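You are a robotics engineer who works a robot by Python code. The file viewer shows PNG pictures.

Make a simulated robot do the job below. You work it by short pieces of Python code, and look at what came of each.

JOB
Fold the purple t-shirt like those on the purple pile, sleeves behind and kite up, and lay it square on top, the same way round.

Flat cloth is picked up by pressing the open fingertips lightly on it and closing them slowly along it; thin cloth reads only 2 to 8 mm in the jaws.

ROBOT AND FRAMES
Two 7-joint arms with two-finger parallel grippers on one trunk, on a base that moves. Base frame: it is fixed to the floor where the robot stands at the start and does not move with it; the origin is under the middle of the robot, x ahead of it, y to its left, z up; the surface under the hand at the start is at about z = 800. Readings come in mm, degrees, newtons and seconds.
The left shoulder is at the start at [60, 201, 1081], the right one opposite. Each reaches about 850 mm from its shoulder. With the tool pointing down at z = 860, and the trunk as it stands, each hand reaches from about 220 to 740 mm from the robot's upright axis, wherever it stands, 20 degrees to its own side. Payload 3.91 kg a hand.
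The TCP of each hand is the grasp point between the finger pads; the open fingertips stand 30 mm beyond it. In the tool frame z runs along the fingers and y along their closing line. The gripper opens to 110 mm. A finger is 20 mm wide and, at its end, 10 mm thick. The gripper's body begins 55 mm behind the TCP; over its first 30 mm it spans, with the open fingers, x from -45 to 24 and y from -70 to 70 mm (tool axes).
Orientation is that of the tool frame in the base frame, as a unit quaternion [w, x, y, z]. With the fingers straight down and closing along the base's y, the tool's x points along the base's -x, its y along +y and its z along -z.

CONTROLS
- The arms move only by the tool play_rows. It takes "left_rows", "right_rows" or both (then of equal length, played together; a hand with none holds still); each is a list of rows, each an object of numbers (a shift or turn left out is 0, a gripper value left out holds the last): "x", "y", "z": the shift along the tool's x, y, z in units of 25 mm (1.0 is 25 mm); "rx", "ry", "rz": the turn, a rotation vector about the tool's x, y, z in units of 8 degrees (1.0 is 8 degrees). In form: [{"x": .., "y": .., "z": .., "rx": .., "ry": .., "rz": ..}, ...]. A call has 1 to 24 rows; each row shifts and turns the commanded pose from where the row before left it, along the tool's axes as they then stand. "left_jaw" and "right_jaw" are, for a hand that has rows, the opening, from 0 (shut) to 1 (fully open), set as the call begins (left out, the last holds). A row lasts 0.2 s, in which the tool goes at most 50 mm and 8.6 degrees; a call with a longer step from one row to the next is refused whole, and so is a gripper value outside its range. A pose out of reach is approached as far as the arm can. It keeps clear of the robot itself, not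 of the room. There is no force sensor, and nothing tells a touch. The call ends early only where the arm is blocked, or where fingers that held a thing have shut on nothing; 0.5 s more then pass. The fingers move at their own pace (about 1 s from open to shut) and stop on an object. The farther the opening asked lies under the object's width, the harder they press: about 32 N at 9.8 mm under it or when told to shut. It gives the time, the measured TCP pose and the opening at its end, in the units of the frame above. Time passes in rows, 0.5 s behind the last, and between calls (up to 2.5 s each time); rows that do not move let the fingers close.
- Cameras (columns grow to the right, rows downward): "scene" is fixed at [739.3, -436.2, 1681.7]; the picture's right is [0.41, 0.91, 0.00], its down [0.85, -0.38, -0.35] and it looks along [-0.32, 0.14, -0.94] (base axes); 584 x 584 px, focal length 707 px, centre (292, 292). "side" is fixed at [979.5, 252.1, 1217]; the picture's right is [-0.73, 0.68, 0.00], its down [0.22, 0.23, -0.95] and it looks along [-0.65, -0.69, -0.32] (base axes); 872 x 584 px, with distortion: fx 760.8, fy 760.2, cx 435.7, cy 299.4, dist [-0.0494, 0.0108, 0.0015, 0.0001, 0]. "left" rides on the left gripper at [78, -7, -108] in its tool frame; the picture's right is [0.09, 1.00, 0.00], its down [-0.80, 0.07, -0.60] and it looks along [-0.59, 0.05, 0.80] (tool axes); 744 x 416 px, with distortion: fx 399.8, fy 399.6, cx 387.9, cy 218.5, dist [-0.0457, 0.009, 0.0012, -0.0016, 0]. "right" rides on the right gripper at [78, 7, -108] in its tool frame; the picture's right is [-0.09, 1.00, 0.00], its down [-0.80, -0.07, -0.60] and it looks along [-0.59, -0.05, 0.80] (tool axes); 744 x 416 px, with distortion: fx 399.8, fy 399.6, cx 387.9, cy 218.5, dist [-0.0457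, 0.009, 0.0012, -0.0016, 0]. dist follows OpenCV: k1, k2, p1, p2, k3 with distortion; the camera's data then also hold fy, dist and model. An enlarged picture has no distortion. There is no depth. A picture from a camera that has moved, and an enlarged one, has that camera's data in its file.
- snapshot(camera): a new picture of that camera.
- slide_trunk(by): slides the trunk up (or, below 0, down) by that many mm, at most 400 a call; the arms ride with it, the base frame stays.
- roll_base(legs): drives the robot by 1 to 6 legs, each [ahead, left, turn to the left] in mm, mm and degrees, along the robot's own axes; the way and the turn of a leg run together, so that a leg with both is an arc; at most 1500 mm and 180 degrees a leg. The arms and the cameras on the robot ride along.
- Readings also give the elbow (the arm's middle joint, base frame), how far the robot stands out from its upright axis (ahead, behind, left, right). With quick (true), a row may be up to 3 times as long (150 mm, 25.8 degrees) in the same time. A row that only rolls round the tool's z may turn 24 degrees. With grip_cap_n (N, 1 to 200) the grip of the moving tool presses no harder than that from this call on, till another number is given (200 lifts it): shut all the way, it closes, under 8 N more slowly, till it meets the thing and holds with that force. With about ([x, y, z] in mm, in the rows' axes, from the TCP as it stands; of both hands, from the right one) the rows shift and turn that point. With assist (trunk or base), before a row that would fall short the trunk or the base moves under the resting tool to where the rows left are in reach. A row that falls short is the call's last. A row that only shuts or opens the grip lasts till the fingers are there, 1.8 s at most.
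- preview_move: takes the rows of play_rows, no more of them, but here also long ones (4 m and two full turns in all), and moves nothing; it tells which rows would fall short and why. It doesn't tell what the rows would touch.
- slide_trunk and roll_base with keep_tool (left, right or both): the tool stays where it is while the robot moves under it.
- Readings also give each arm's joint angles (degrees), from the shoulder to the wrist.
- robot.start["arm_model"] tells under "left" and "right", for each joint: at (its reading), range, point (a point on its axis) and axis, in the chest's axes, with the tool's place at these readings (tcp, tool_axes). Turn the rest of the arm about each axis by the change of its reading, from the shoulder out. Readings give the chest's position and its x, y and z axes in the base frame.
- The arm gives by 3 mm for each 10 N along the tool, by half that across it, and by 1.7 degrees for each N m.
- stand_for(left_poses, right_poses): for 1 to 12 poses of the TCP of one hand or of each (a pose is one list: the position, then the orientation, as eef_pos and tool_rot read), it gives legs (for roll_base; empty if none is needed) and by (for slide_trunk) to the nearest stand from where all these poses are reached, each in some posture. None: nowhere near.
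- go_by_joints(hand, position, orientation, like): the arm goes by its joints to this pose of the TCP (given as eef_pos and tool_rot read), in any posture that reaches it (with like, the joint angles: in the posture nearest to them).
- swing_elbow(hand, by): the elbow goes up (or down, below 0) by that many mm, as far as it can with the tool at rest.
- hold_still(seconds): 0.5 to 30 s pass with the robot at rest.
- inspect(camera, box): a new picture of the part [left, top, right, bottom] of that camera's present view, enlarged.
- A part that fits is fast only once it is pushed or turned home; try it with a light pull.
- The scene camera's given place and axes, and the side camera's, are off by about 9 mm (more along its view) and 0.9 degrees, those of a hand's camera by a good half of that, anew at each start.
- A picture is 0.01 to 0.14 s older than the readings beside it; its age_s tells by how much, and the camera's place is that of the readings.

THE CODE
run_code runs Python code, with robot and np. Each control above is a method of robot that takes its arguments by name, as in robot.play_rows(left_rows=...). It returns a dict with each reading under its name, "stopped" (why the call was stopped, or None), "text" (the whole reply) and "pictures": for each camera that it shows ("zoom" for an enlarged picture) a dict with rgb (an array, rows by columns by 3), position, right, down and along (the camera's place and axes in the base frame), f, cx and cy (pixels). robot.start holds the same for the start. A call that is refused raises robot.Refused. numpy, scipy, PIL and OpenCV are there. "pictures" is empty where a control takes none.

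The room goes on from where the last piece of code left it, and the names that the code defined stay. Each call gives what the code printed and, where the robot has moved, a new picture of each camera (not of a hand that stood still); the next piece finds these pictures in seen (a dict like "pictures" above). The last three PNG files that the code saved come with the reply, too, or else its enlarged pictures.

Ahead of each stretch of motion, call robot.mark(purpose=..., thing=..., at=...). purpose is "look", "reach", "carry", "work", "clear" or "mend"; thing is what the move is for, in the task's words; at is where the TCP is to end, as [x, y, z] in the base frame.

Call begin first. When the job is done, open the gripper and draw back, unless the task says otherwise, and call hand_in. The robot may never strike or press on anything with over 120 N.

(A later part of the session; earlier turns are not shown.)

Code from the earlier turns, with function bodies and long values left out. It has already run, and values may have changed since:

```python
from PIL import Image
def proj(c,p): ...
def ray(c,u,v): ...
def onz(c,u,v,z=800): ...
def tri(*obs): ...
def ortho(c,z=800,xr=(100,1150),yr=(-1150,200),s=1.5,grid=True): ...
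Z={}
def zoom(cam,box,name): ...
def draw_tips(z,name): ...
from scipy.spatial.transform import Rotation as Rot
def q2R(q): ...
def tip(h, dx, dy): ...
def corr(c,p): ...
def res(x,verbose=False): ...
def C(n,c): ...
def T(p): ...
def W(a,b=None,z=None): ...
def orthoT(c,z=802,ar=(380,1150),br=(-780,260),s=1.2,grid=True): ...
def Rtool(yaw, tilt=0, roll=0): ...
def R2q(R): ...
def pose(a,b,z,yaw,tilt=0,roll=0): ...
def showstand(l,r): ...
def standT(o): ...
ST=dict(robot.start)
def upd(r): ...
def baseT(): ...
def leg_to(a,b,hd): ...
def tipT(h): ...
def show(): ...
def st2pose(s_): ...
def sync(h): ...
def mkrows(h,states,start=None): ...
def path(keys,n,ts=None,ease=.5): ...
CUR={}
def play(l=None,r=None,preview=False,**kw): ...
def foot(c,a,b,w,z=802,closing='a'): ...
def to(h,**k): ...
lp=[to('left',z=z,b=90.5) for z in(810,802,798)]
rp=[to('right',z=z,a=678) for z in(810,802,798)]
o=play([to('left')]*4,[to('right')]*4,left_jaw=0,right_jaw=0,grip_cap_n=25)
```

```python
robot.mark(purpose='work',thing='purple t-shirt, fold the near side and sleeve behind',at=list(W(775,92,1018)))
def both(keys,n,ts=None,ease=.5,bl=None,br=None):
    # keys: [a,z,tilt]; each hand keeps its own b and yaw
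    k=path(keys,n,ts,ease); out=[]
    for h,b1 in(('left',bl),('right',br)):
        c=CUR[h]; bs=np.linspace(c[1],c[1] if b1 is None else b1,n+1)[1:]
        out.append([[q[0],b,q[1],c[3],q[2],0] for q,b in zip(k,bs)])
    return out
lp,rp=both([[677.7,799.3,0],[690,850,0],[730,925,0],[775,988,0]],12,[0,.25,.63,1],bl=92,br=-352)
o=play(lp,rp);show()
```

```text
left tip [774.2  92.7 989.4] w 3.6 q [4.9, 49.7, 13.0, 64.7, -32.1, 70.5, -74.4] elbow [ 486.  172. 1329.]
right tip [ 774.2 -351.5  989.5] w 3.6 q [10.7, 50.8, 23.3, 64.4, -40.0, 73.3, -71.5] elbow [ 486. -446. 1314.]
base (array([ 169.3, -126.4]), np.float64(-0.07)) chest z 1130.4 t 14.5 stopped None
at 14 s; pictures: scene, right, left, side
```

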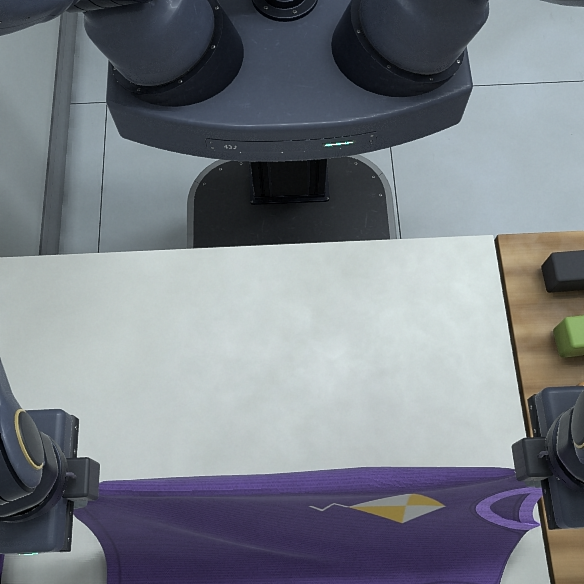

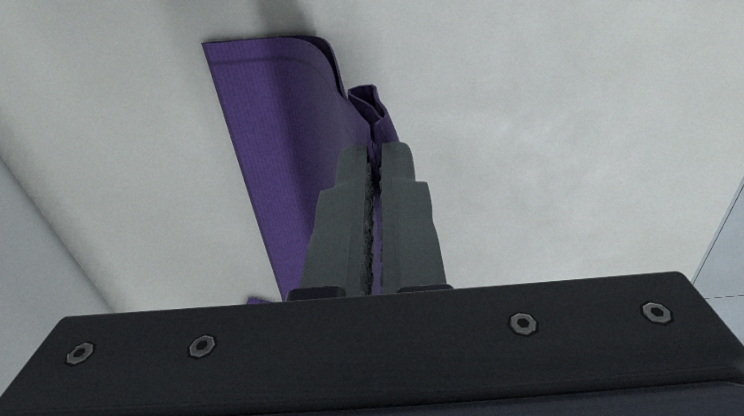

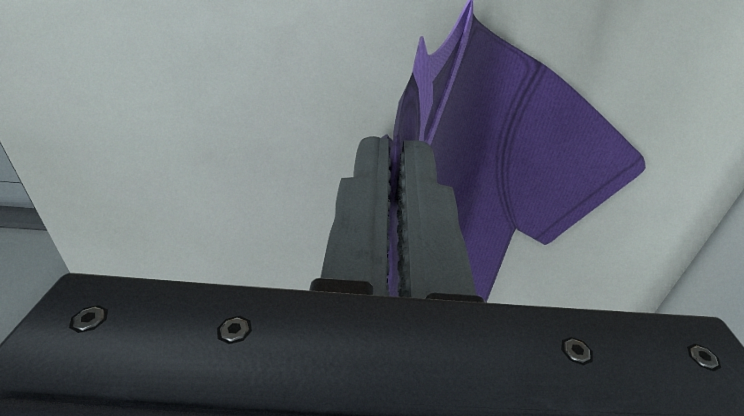

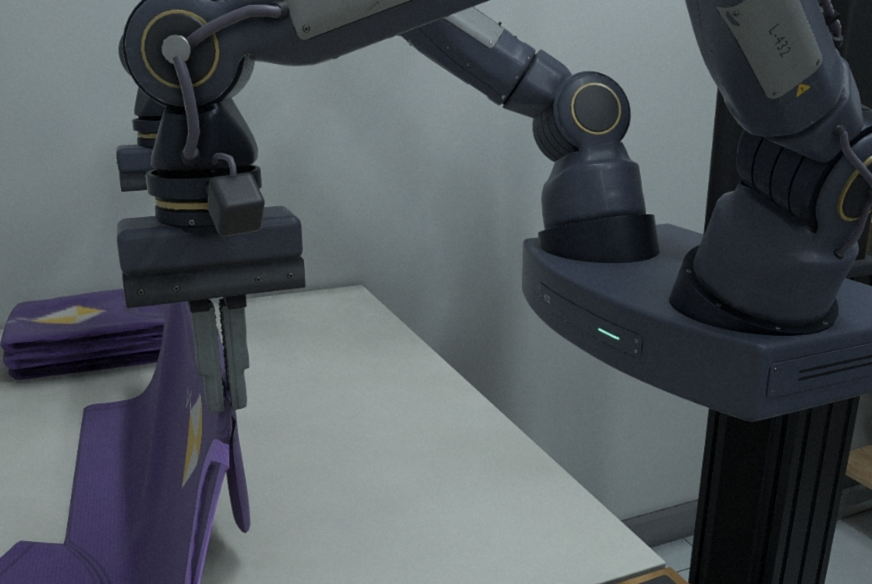

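```python
Lx=C('left',seen['left']);Rx=C('right',seen['right']);Dx=C('side',seen['side'])
print('hemF',T(onz(Rx,202,43,803)).round(0),T(onz(Dx,85,405,803)).round(0),'pitF',T(onz(Lx,515,229,803)).round(0),'sleeve tip',T(onz(Lx,645,165,803)).round(0))
lp,rp=both([[775,988,0],[748,960,3],[695,910,14],[636,854,29],[600,826,39],[584,818,42]],16,[0,.15,.4,.68,.88,1],ease=.4)
o=play(lp,rp,preview=True)
```

```text
hemF [ 905. -366.  803.] [ 903. -369.  803.] pitF [913. -73. 803.] sleeve tip [1012.    9.  803.]
every row is in reach
at 15 s; pictures: scene, side
```

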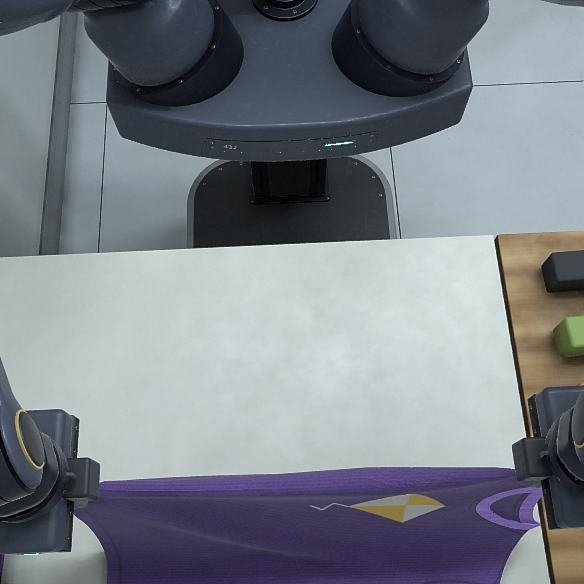

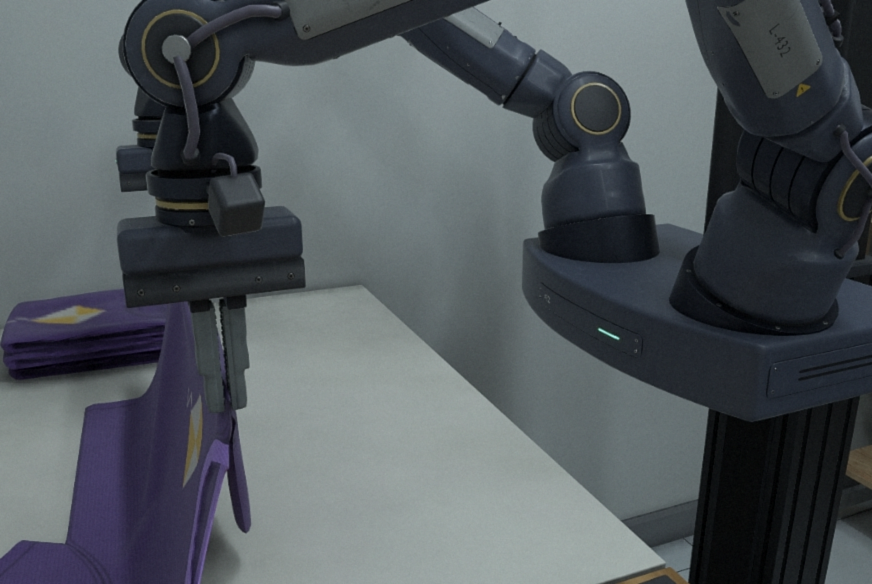

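```python
robot.mark(purpose='work',thing='purple t-shirt, fold the near side and sleeve behind',at=list(st2pose(lp[-1])[0]))
o=play(lp,rp);show()
```

```text
left tip [583.7  92.8 818.6] w 3.6 q [-36.2, 85.1, -51.4, 137.1, -12.1, -67.3, -47.6] elbow [ 501. -101. 1226.]
right tip [ 583.4 -351.9  819.1] w 3.2 q [-27.1, 76.1, -45.0, 137.0, -11.5, -65.0, -61.7] elbow [ 521. -214. 1258.]
base (array([ 169.3, -126.4]), np.float64(-0.07)) chest z 1130.4 t 19.6 stopped None
at 20 s; pictures: scene, right, left, side
```

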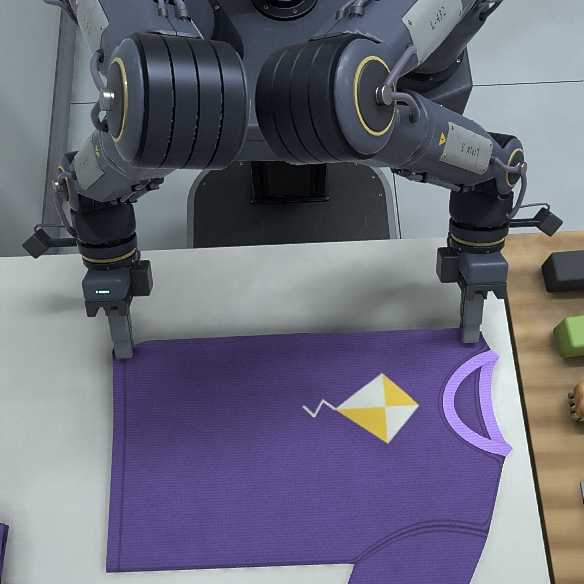

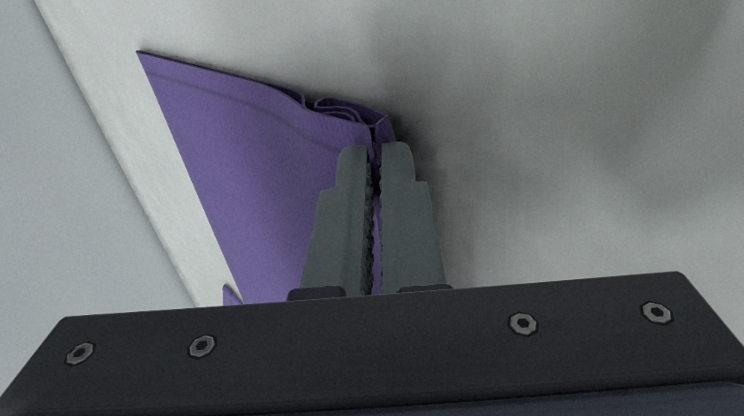

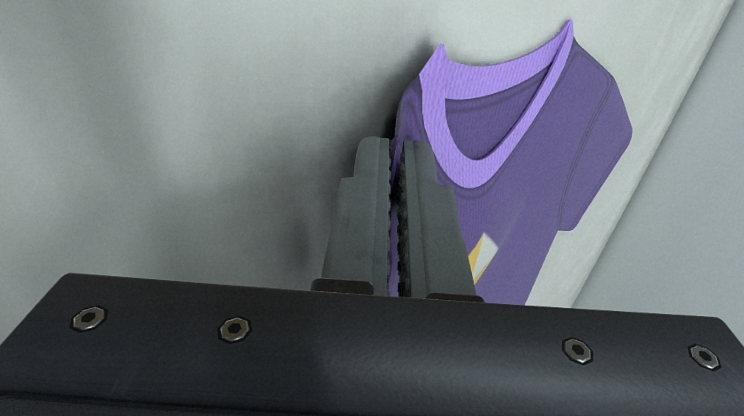

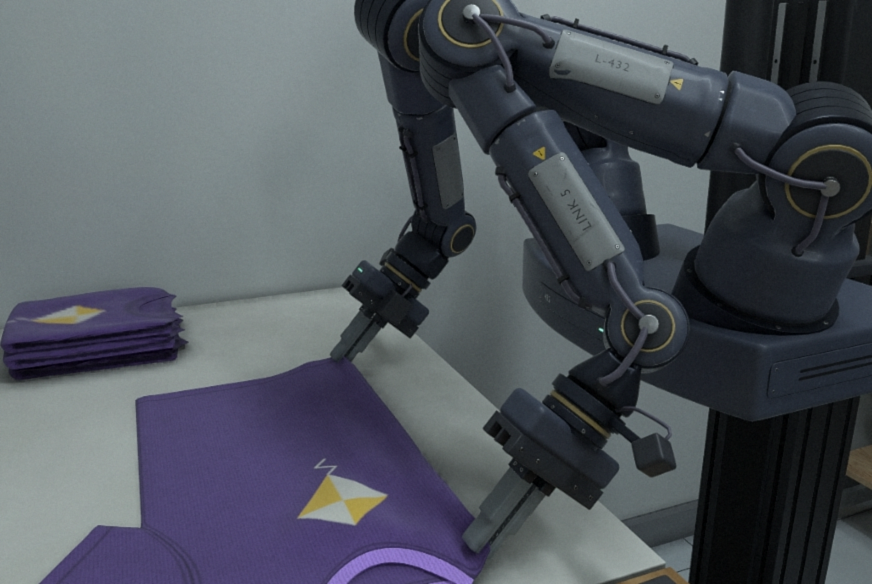

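```python
zoom('right',[260,60,440,180],'g1')
lp,rp=both([[584,818,42],[572,830,40],[563,848,35],[570,875,24]],6,[0,.33,.66,1],ease=.2)
o=play(lp,rp,preview=True)
Image.fromarray(orthoT(C('scene',seen['scene']),z=806,ar=(500,900),br=(-420,180),s=.7)).save('o1.png')
```

```text
every row is in reach
at 22 s; pictures: scene, side, g1.png, o1.png
```

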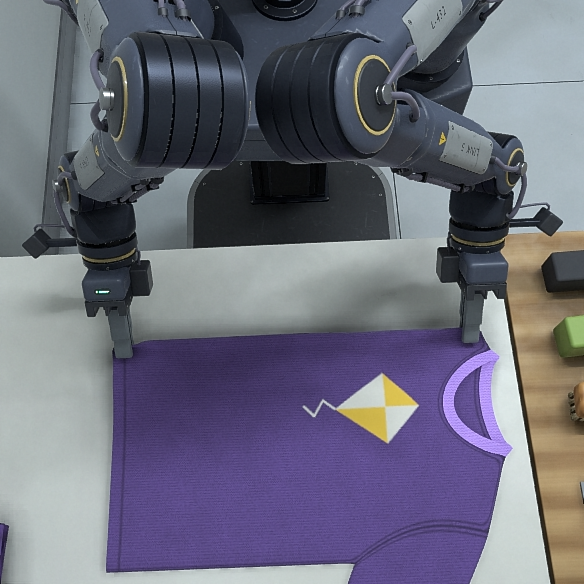

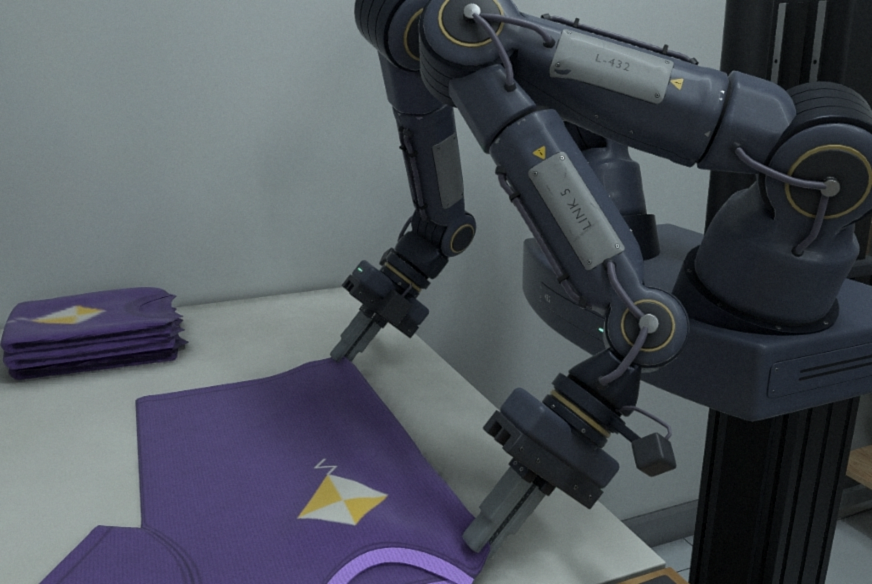

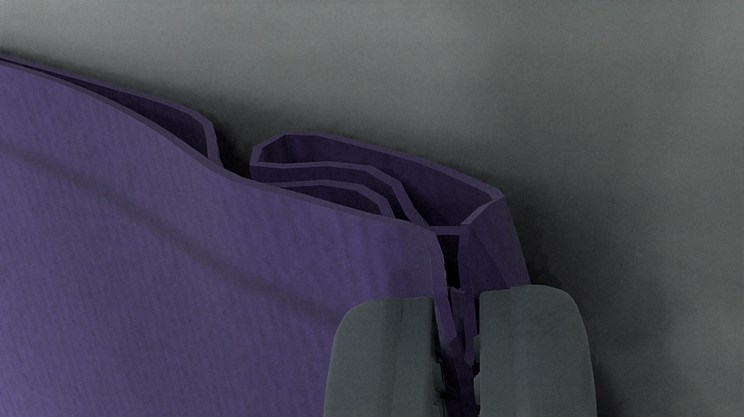

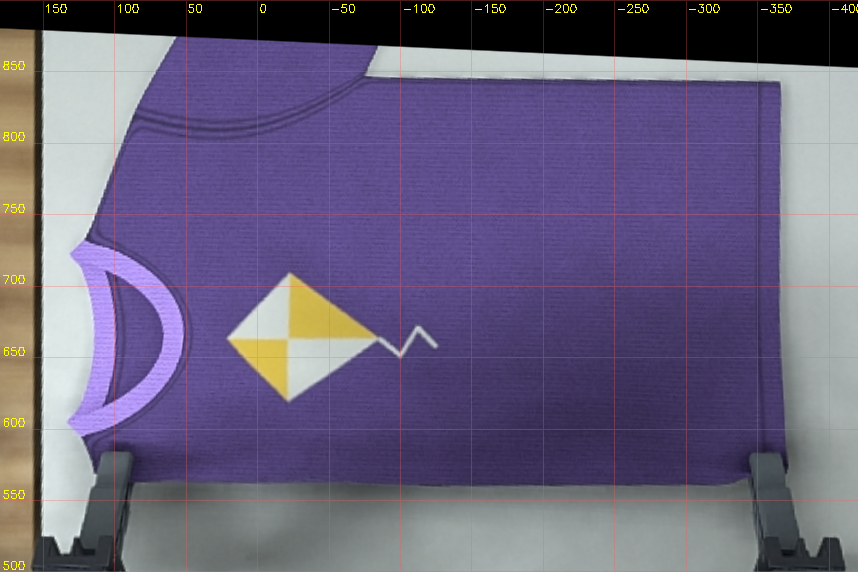

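```python
robot.mark(purpose='clear',thing='purple t-shirt',at=list(st2pose(lp[-1])[0]))
o=play([to('left')]*2+lp,[to('right')]*2+rp,left_jaw=.19,right_jaw=.19);show()
Image.fromarray(orthoT(C('scene',seen['scene']),z=806,ar=(500,900),br=(-420,180),s=.7)).save('o1.png') if False else None
```

```text
left tip [570.3  92.8 876. ] w 20.5 q [-42.5, 56.3, -58.4, 135.5, -50.8, -29.7, -32.1] elbow [ 437.  -38. 1372.]
right tip [ 569.9 -352.   875.8] w 20.5 q [-32.8, 47.4, -48.3, 135.4, -38.8, -22.4, -51.4] elbow [ 438. -279. 1392.]
base (array([ 169.3, -126.4]), np.float64(-0.07)) chest z 1130.8 t 25.1 stopped None
at 25 s; pictures: scene, right, left, side
```

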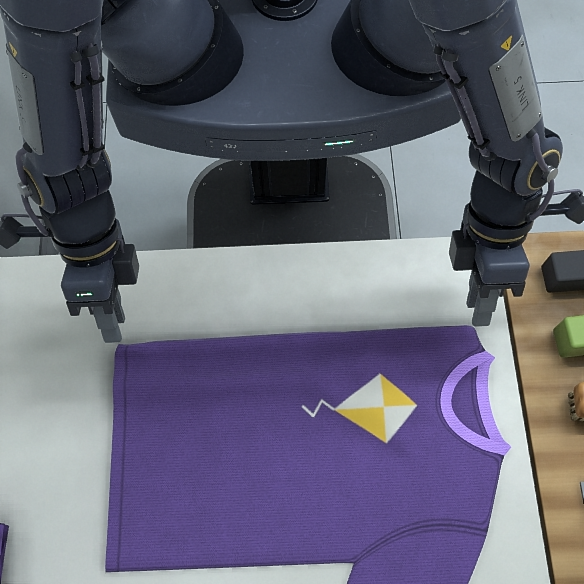

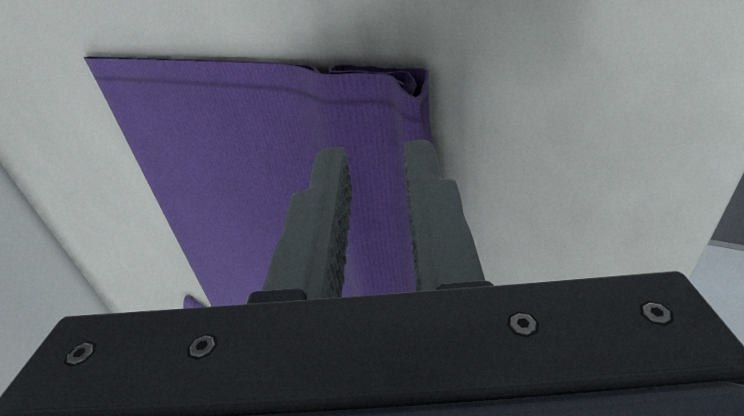

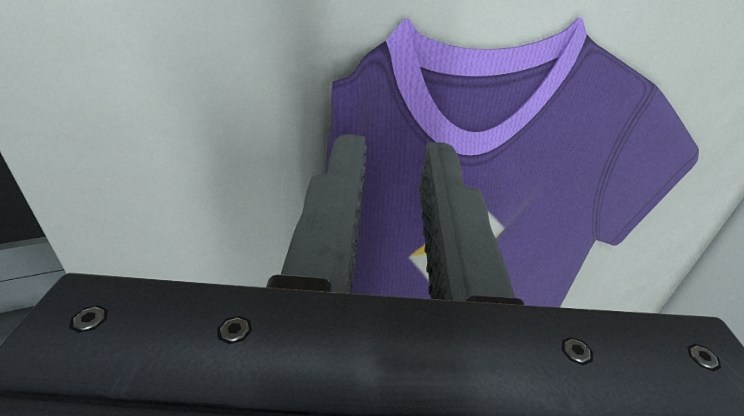

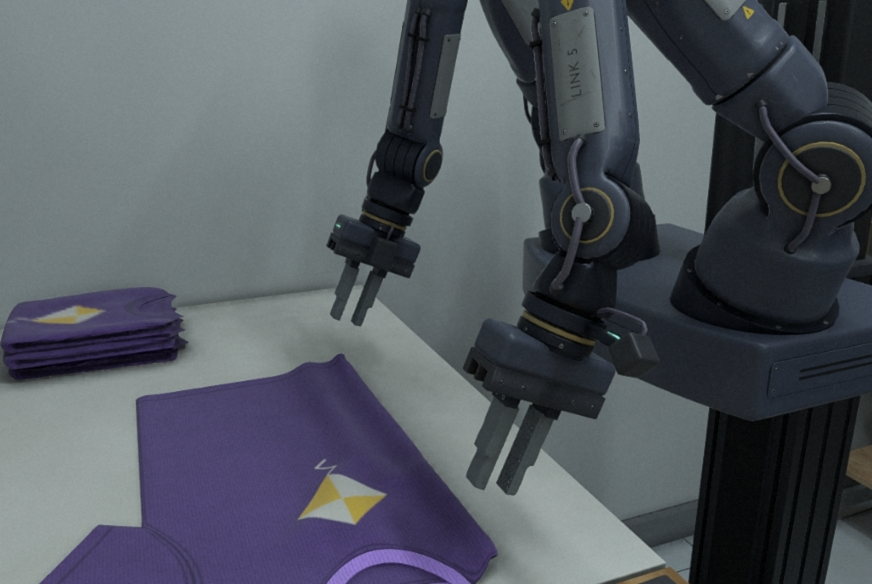

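```python
zoom('right',[290,35,450,140],'g1');zoom('side',[250,330,530,584],'g2')
Image.fromarray(orthoT(C('scene',seen['scene']),z=806,ar=(500,900),br=(-420,180),s=.7)).save('o1.png')
Sx=C('scene',seen['scene']);Lx=C('left',seen['left']);Rx=C('right',seen['right']);Dx=C('side',seen['side'])
for nm,o in {'hem near corner':((Sx,117,345),(Dx,342,354),(Rx,428,97)),'hem far':((Sx,106,572),(Dx,136,398),(Rx,85,57)),'kite c':((Sx,384,407),(Dx,340,496)),'shoulder near':((Sx,472,326),(Dx,497,552),(Lx,333,83))}.items():
    p,e=tri(*o);print(nm,T(p).round(1),e)
```

```text
hem near corner [ 569.9 -360.7  822.6] [0.9 2.7 3.4]
hem far [ 842.7 -366.9  801.6] [0.5 1.1 1.1]
kite c [667.5 -24.5 820.4] [0.5 0.5]
shoulder near [565.2 101.3 815. ] [0.6 0.4 0.2]
at 25 s; pictures: g1.png, g2.png, o1.png
```

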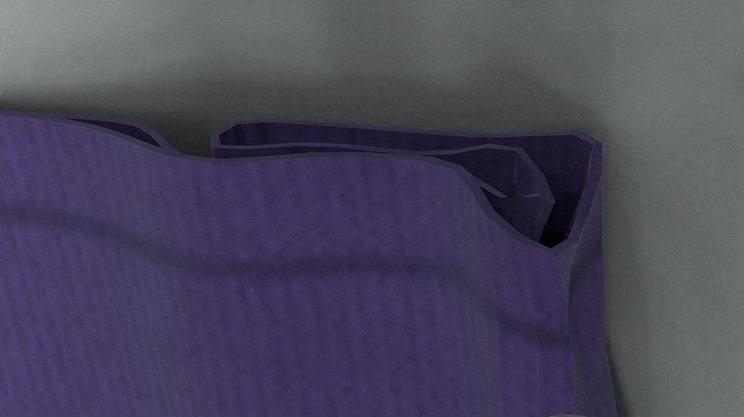

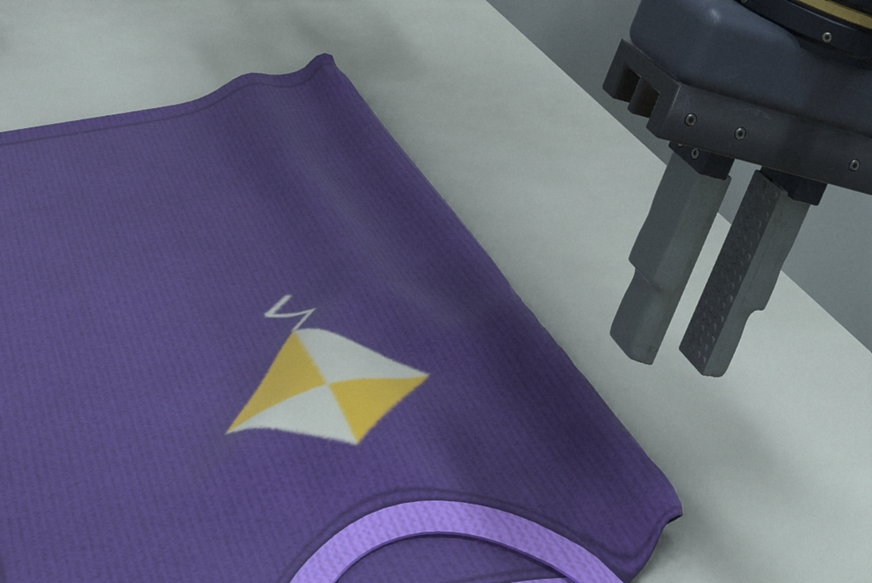

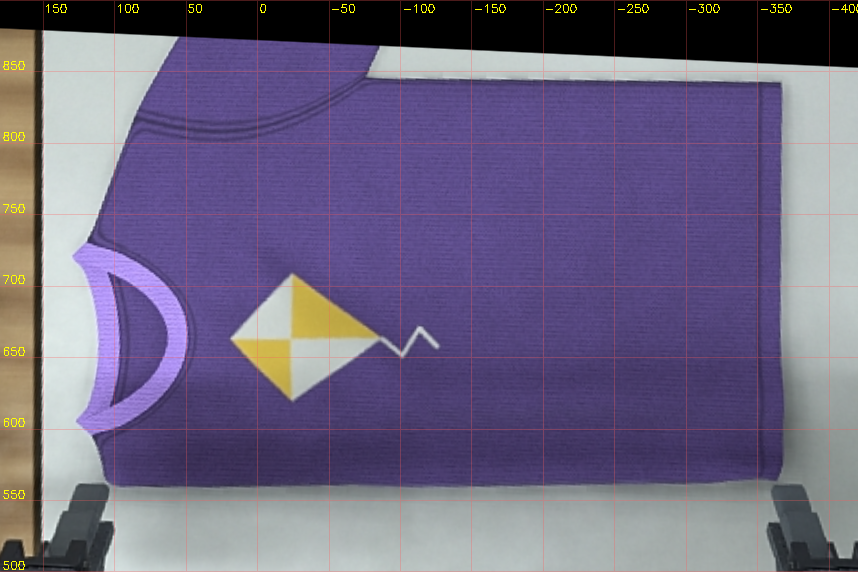

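```python
zs=C('scene',zoom('scene',[290,340,530,480],'g1'));zd=C('side',Z['g2'])
zoom('left',[310,0,720,300],'g3')
```

```text
at 25 s; pictures: g1.png, g3.png
```

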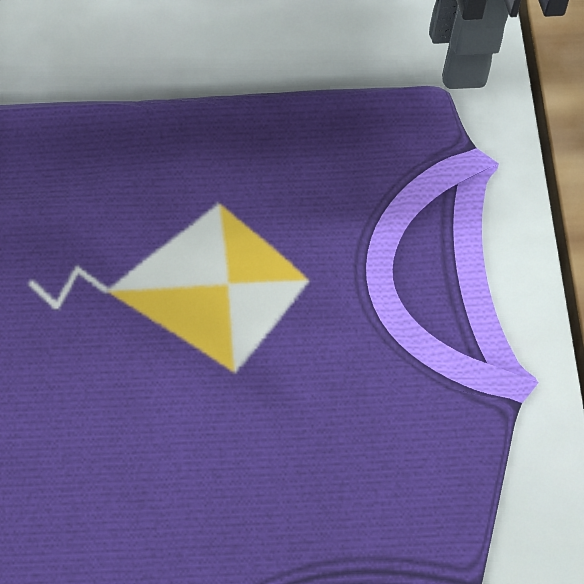

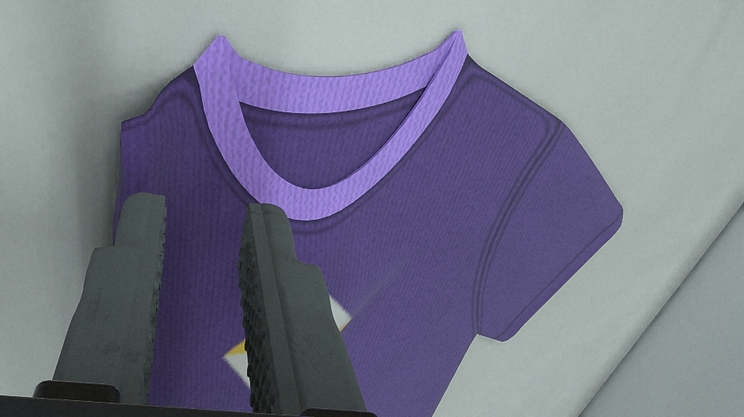

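```python
zl=C('left',Z['g3'])
for nm,o in {'kc':((zs,229,284),(zd,328,384)),'kN':((zs,219,203),(zd,431,374)),'kF':((zs,236,374),(zd,225,434)),'kT':((zs,310,281),(zd,358,445)),'ktip':((zs,108,291),(zd,296,331)),'t0':((zs,31,283),(zd,288,296)),'t1':((zs,56,307),(zd,267,316)),'t2':((zs,78,269),(zd,313,310)),'colN':((zs,499,164),(zl,221,35)),'colF':((zs,538,381),(zl,461,31)),'colFbase':((zs,522,402),(zl,467,55))}.items():
    p,e=tri(*o);print(nm,T(p).round(1),e)
print('pitF',T(onz(zl,478,334,802)).round(1),'shF',T(onz(zl,564,121,802)).round(1),'tipF',T(onz(zl,623,213,802)).round(1))
```

```text
kc [666.1 -23.9 817.8] [0. 0.]
kN [621.3 -24.3 811.5] [0.2 0.2]
kF [710.1 -23.1 805.7] [0. 0.]
kT [665.8  18.4 815.2] [0.1 0.1]
ktip [664.4 -85.6 808. ] [0.3 0.3]
t0 [ 657.8 -125.3  803.3] [0.1 0.1]
t1 [ 670.8 -113.   802.3] [0.2 0.2]
t2 [ 652.4 -100.5  808. ] [0.1 0.1]
colN [605.1 127.5 804.6] [0.7 0.7]
colF [720.3 130.1 804.2] [0.8 0.8]
colFbase [730.3 120.4 803.3] [0.9 0.9]
pitF [848.2 -76.  802. ] shF [824.1  85.  802. ] tipF [942.9  13.3 802. ]
at 25 s; pictures: none, as the robot has not moved
```

```python
robot.mark(purpose='reach',thing='purple t-shirt, far fold line at shoulder and hem',at=list(W(760,88,830)))
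r=upd(robot.roll_base(legs=[[80,0,0]]));show()
def resync():
    for h in('left','right'):
        sync(h); CUR[h][:3]=tipT(h)
resync()
cl,cr=CUR['left'].copy(),CUR['right'].copy()
lp=path([cl,[725,89,858,-90,8,0],[760,87,818,-90,0,0]],7,[0,.55,1],.3)
rp=path([cr,[723,-351,858,90,8,0],[758.5,-352,818,90,0,0]],7,[0,.55,1],.3)
o=play(lp,rp,left_jaw=.42,right_jaw=.42);show()
Image.fromarray(np.vstack([foot(C('left',o['pictures']['left']),760,88,46),foot(C('right',o['pictures']['right']),758,-352,46)])).save('o1.png')
```

```text
left tip [649.7  92.5 875.5] w 20.5 q [-42.5, 56.4, -58.3, 135.6, -50.6, -29.8, -32.2] elbow [ 517.  -38. 1372.]
right tip [ 649.1 -352.   875.9] w 20.5 q [-32.9, 47.3, -48.3, 135.5, -38.8, -22.4, -51.4] elbow [ 517. -278. 1393.]
base (array([ 244.8, -125.8]), np.float64(0.03)) chest z 1130.8 t 26.6 stopped None
left tip [760.9  87.7 817.6] w 46.4 q [-32.4, 76.2, -60.8, 90.9, -122.5, -46.7, 49.3] elbow [ 586.  -62. 1267.]
right tip [ 757.9 -352.7  817.9] w 46.4 q [8.5, 54.7, 2.8, 91.3, -37.7, 37.7, -66.0] elbow [ 581. -432. 1301.]
base (array([ 244.9, -125.8]), np.float64(0.03)) chest z 1130.9 t 29.2 stopped None
Traceback (most recent call last):
  File "code30", line 12, in <module>
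    Image.fromarray(np.vstack([foot(C('left',o['pictures']['left']),760,88,46),foot(C('right',o['pictures']['right']),758,-352,46)])).save('o1.png')
                                             ~~~~~~~~~~~~~^^^^^^^^
KeyError: 'left'
at 29 s; pictures: scene, right, left, side
```

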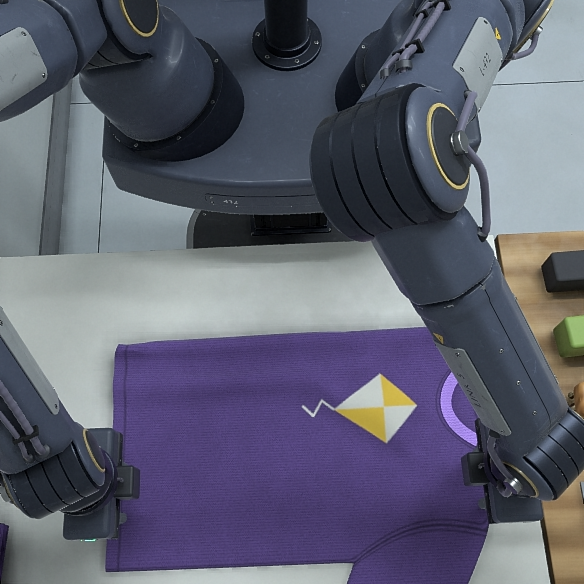

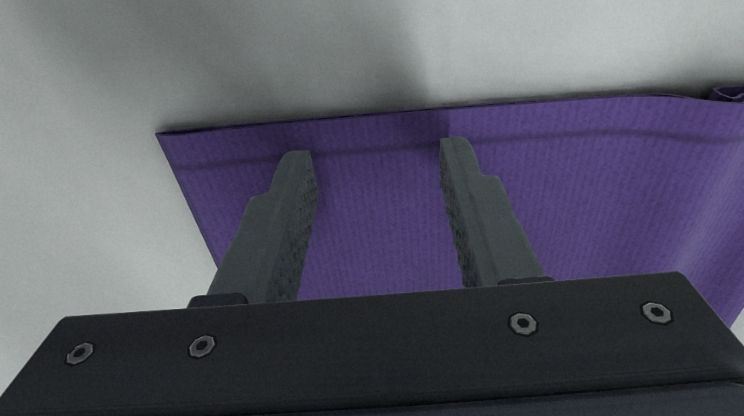

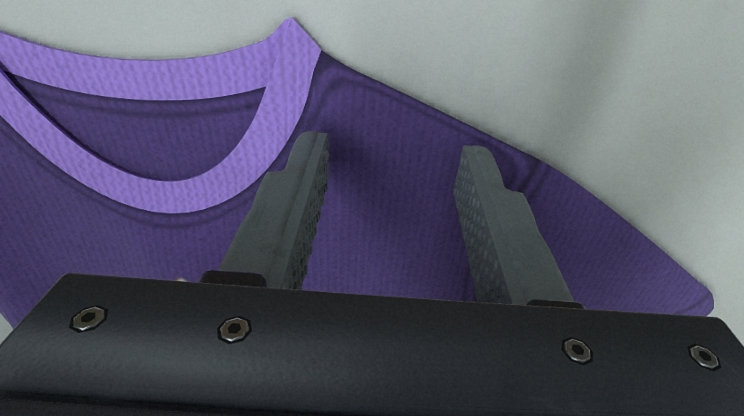

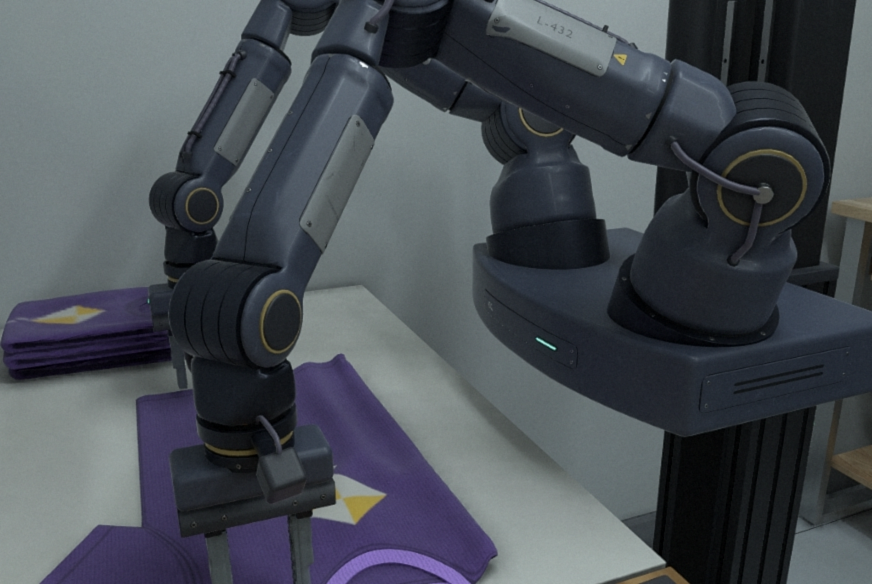

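```python
Image.fromarray(np.vstack([foot(C('left',seen['left']),760,88,46),foot(C('right',seen['right']),758,-352,46)])).save('o1.png')
Lx=C('left',seen['left']);Rx=C('right',seen['right'])
print('colF',T(onz(Lx,292,17,804)).round(1),'hemF',T(onz(Rx,156,133,802)).round(1),'flap edge',T(onz(Rx,712,93,803)).round(1))
lp,rp=both([[760,800,0],[700,880,0],[555,988,0],[650,905,-18],[745,820,-40]],24,[0,.17,.5,.75,1],ease=0)
o=play(lp,rp,preview=True)
AM=robot.start['arm_model']
def fk(h,q,full=False):
    m=AM[h];M=np.eye(4);pts=[]
    for i in range(7):
        ax=np.array(m['axis'][i]);ax=ax/np.linalg.norm(ax);p=np.array(m['point'][i])
        pts.append(M[:3,:3]@p+M[:3,3])
        R=Rot.from_rotvec(ax*np.radians(q[i]-m['at'][i])).as_matrix();G=np.eye(4);G[:3,:3]=R;G[:3,3]=p-R@p;M=M@G
    p=M[:3,:3]@m['tcp']+M[:3,3];R=M[:3,:3]@np.array(m['tool_axes']).T
    return (p,R,np.array(pts)) if full else (p,R)
Rc_=np.array(ST['chest axes']).T
for h in('left','right'):
    p,R=fk(h,ST[h+'_joint angles']);print(h,(Rc_@p+ST['chest position']).round(1),ST[h+'_eef_pos'])
```

```text
colF [722.4 130.5 804. ] hemF [ 843.6 -368.   802. ] flap edge [ 625.7 -365.5  803. ]
every row is in reach
left [ 740.9 -192.   848.3] [741.3, -192.6, 847.6]
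right [ 578.9 -602.   848.8] [579.8, -602.4, 847.9]
at 29 s; pictures: scene, side, o1.png
```

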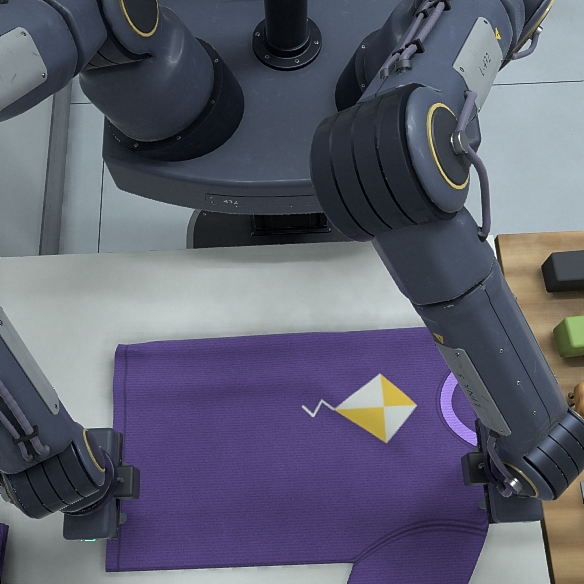

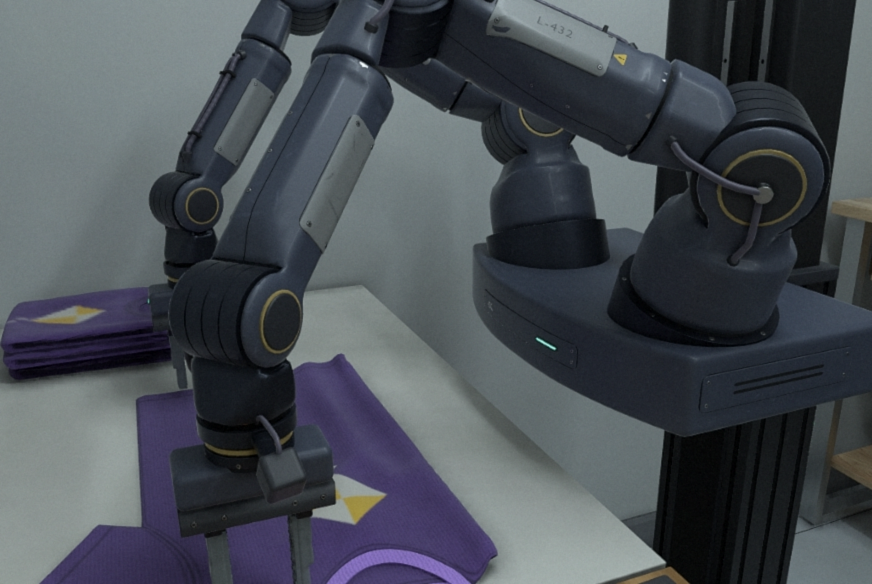

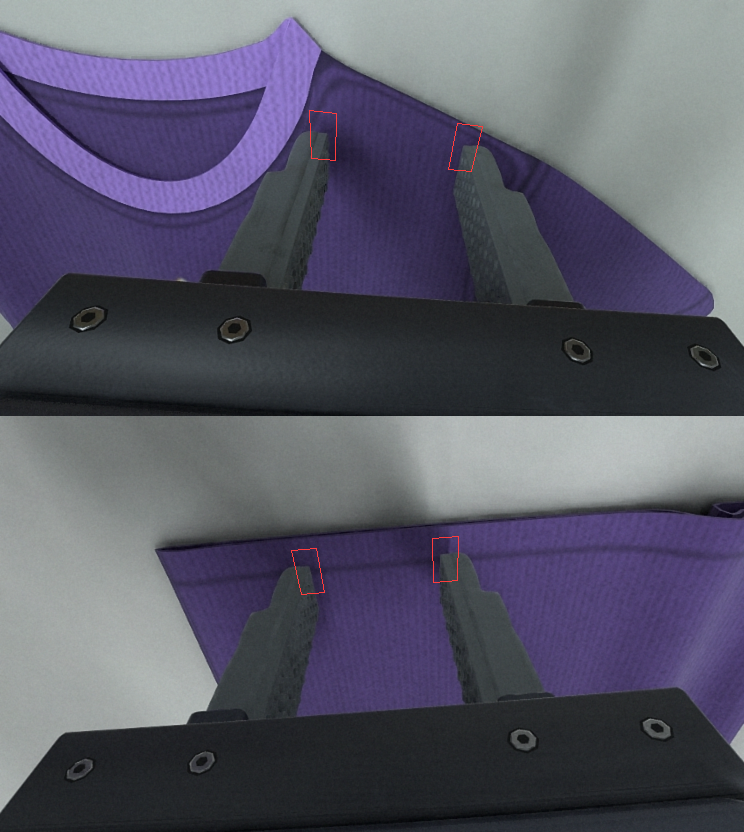

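```python
robot.mark(purpose='work',thing='purple t-shirt, pinch the far fold line',at=list(W(760,88,830)))
o=play([to('left',z=z,a=760,b=87) for z in(808,802,799.5)],[to('right',z=z,a=759.5,b=-351.5) for z in(808,802,799.3)]);show()
o=play([to('left')]*8,[to('right')]*8,left_jaw=0,right_jaw=0,grip_cap_n=7);show()
o=play([to('left')]*3,[to('right')]*3,left_jaw=0,right_jaw=0,grip_cap_n=25);show()
zoom('right',[290,90,470,210],'g1');zoom('left',[300,80,480,200],'g2')
```

```text
left tip [760.9  87.5 802.8] w 46.4 q [-31.2, 77.9, -59.6, 90.1, -121.3, -45.3, 48.8] elbow [ 592.  -61. 1257.]
right tip [ 759.6 -352.   802.6] w 46.4 q [8.6, 57.1, 2.2, 90.1, -38.2, 36.3, -65.6] elbow [ 588. -430. 1290.]
base (array([ 244.9, -125.8]), np.float64(0.03)) chest z 1131.3 t 30.0 stopped None
left tip [761.   87.4 802.8] w 4.3 q [-31.2, 77.9, -59.7, 90.0, -121.5, -45.5, 48.8] elbow [ 592.  -61. 1256.]
right tip [ 760.  -352.   802.7] w 4.0 q [8.5, 57.1, 2.2, 90.1, -38.2, 36.3, -65.6] elbow [ 588. -430. 1289.]
base (array([ 244.9, -125.8]), np.float64(0.03)) chest z 1131.0 t 35.4 stopped None
left tip [761.   87.5 802.8] w 4.0 q [-31.1, 77.9, -59.7, 89.9, -121.5, -45.6, 48.7] elbow [ 591.  -60. 1256.]
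right tip [ 760.1 -352.   802.6] w 3.6 q [8.5, 57.0, 2.1, 90.2, -38.3, 36.0, -65.5] elbow [ 588. -430. 1290.]
base (array([ 244.8, -125.8]), np.float64(0.03)) chest z 1131.0 t 36.1 stopped None
at 36 s; pictures: scene, right, left, side, g1.png, g2.png
```

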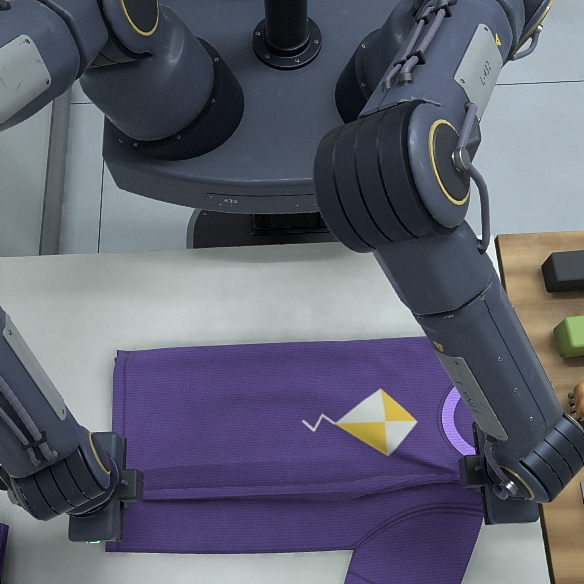

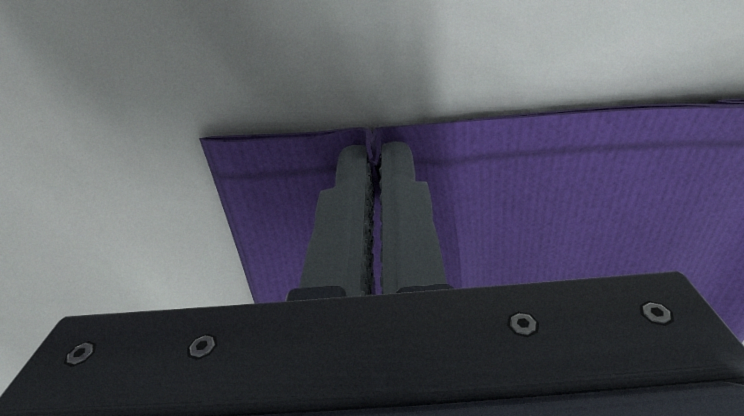

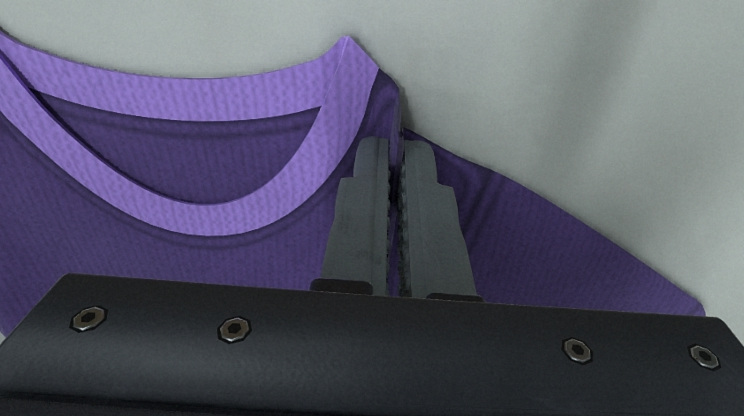

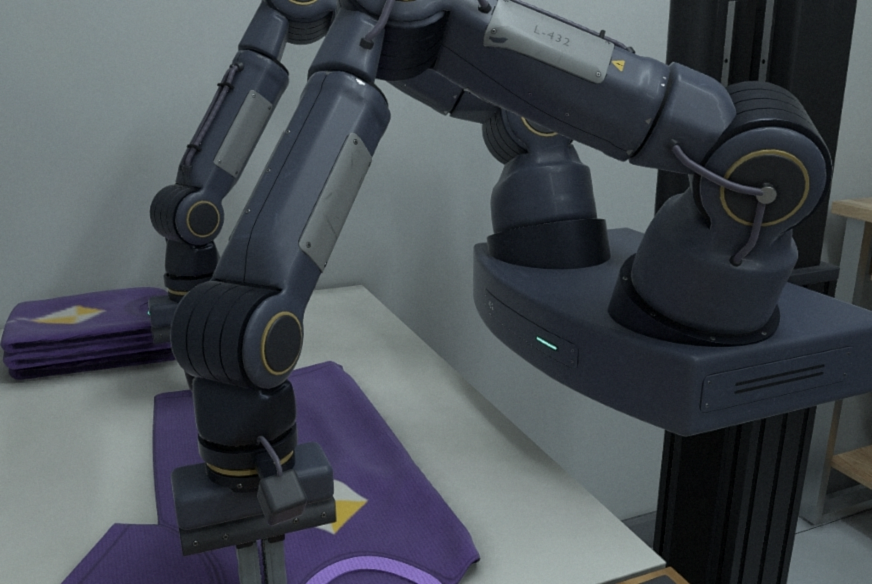

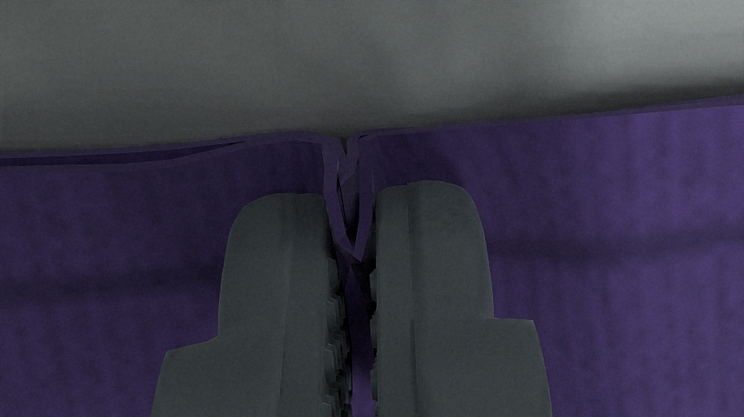

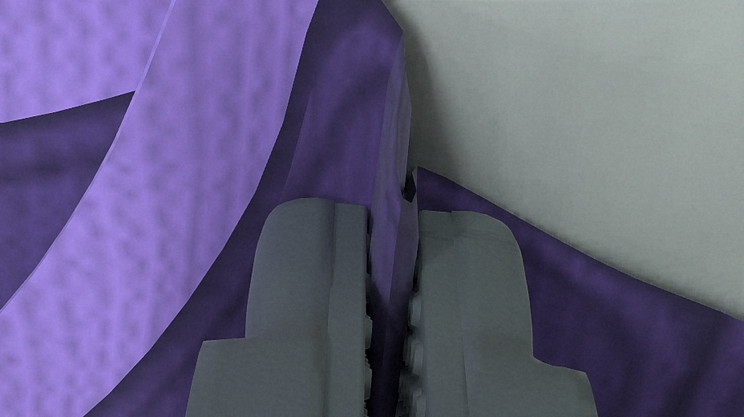

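```python
robot.mark(purpose='work',thing='purple t-shirt, fold the far side and sleeve behind',at=list(W(556,88,1016)))
lp,rp=both([[760,799.5,0],[733,845,0],[652,920,0],[556,986,0]],14,[0,.22,.6,1],bl=88.5,br=-352.5)
o=play(lp,rp);show()
```

```text
left tip [556.   88.4 985.9] w 4.0 q [-72.8, 49.3, -91.9, 132.5, -139.3, -49.8, 45.9] elbow [ 384.  -78. 1422.]
right tip [ 554.9 -352.5  985.5] w 3.6 q [5.2, 8.1, 7.1, 132.5, -30.6, 44.2, -65.2] elbow [ 356. -446. 1444.]
base (array([ 244.9, -125.8]), np.float64(0.03)) chest z 1130.9 t 39.6 stopped None
at 40 s; pictures: scene, right, left, side
```

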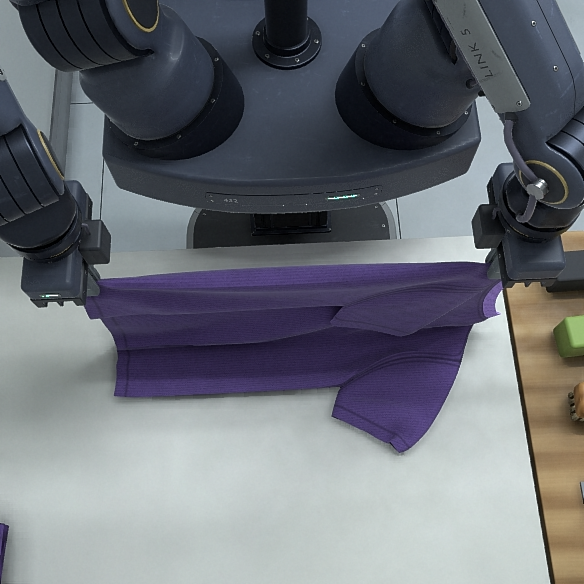

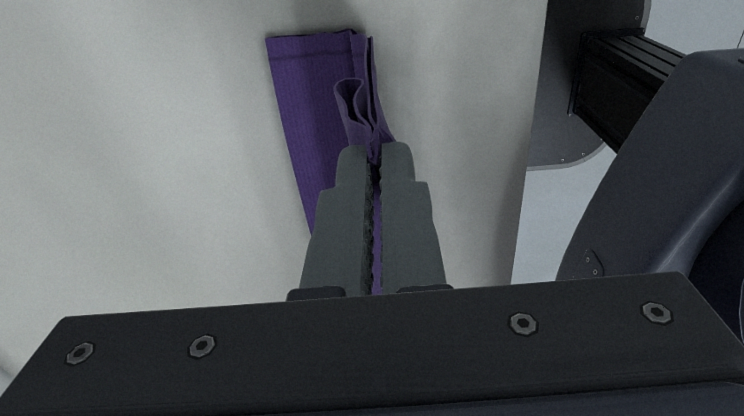

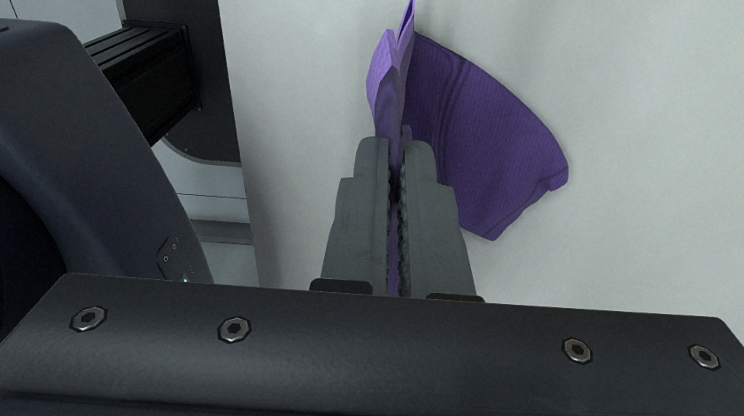

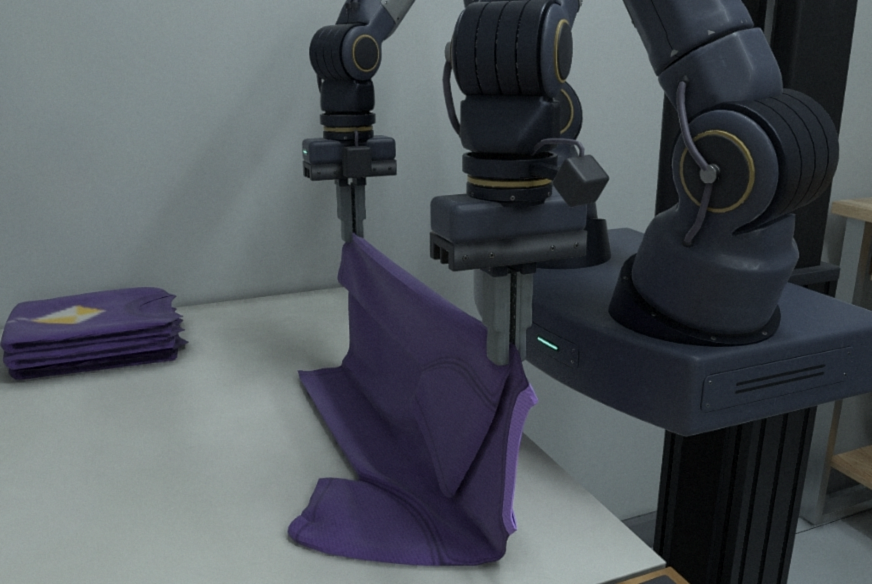

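```python
Sx=C('scene',seen['scene']);Lx=C('left',seen['left']);Rx=C('right',seen['right']);Dx=C('side',seen['side'])
for nm,o in {'flap hem corner':((Sx,114,397),(Dx,299,371),(Rx,265,38)),'near sleeve A':((Sx,332,416),(Dx,319,479),(Lx,494,241)),'near sleeve tip':((Sx,402,453),(Dx,289,533),(Lx,567,180)),'far sleeve tip':((Sx,412,335),(Dx,448,497)),'far sleeve A':((Sx,331,322),(Dx,413,414))}.items():
    p,e=tri(*o);print(nm,T(p).round(1),e)
print('pit',T(onz(Sx,341,386,806)).round(1),'mid seam',T(onz(Sx,230,393,806)).round(1))
zoom('side',[270,320,560,584],'g1');zoom('scene',[290,240,530,480],'g2');zoom('right',[240,15,460,165],'g3')
```

```text
flap hem corner [ 634.  -366.   806.2] [0.9 1.7 1.1]
near sleeve A [673.1 -89.1 804.6] [0.9 1.  1.1]
near sleeve tip [721.6  -8.  806.5] [2.5 2.2 4. ]
far sleeve tip [575.9  19.9 823.4] [0.2 0.2]
far sleeve A [568.2 -86.3 859.8] [2.6 2.6]
pit [634.3 -75.  806. ] mid seam [ 636.7 -217.4  806. ]
at 41 s; pictures: g1.png, g2.png, g3.png
```

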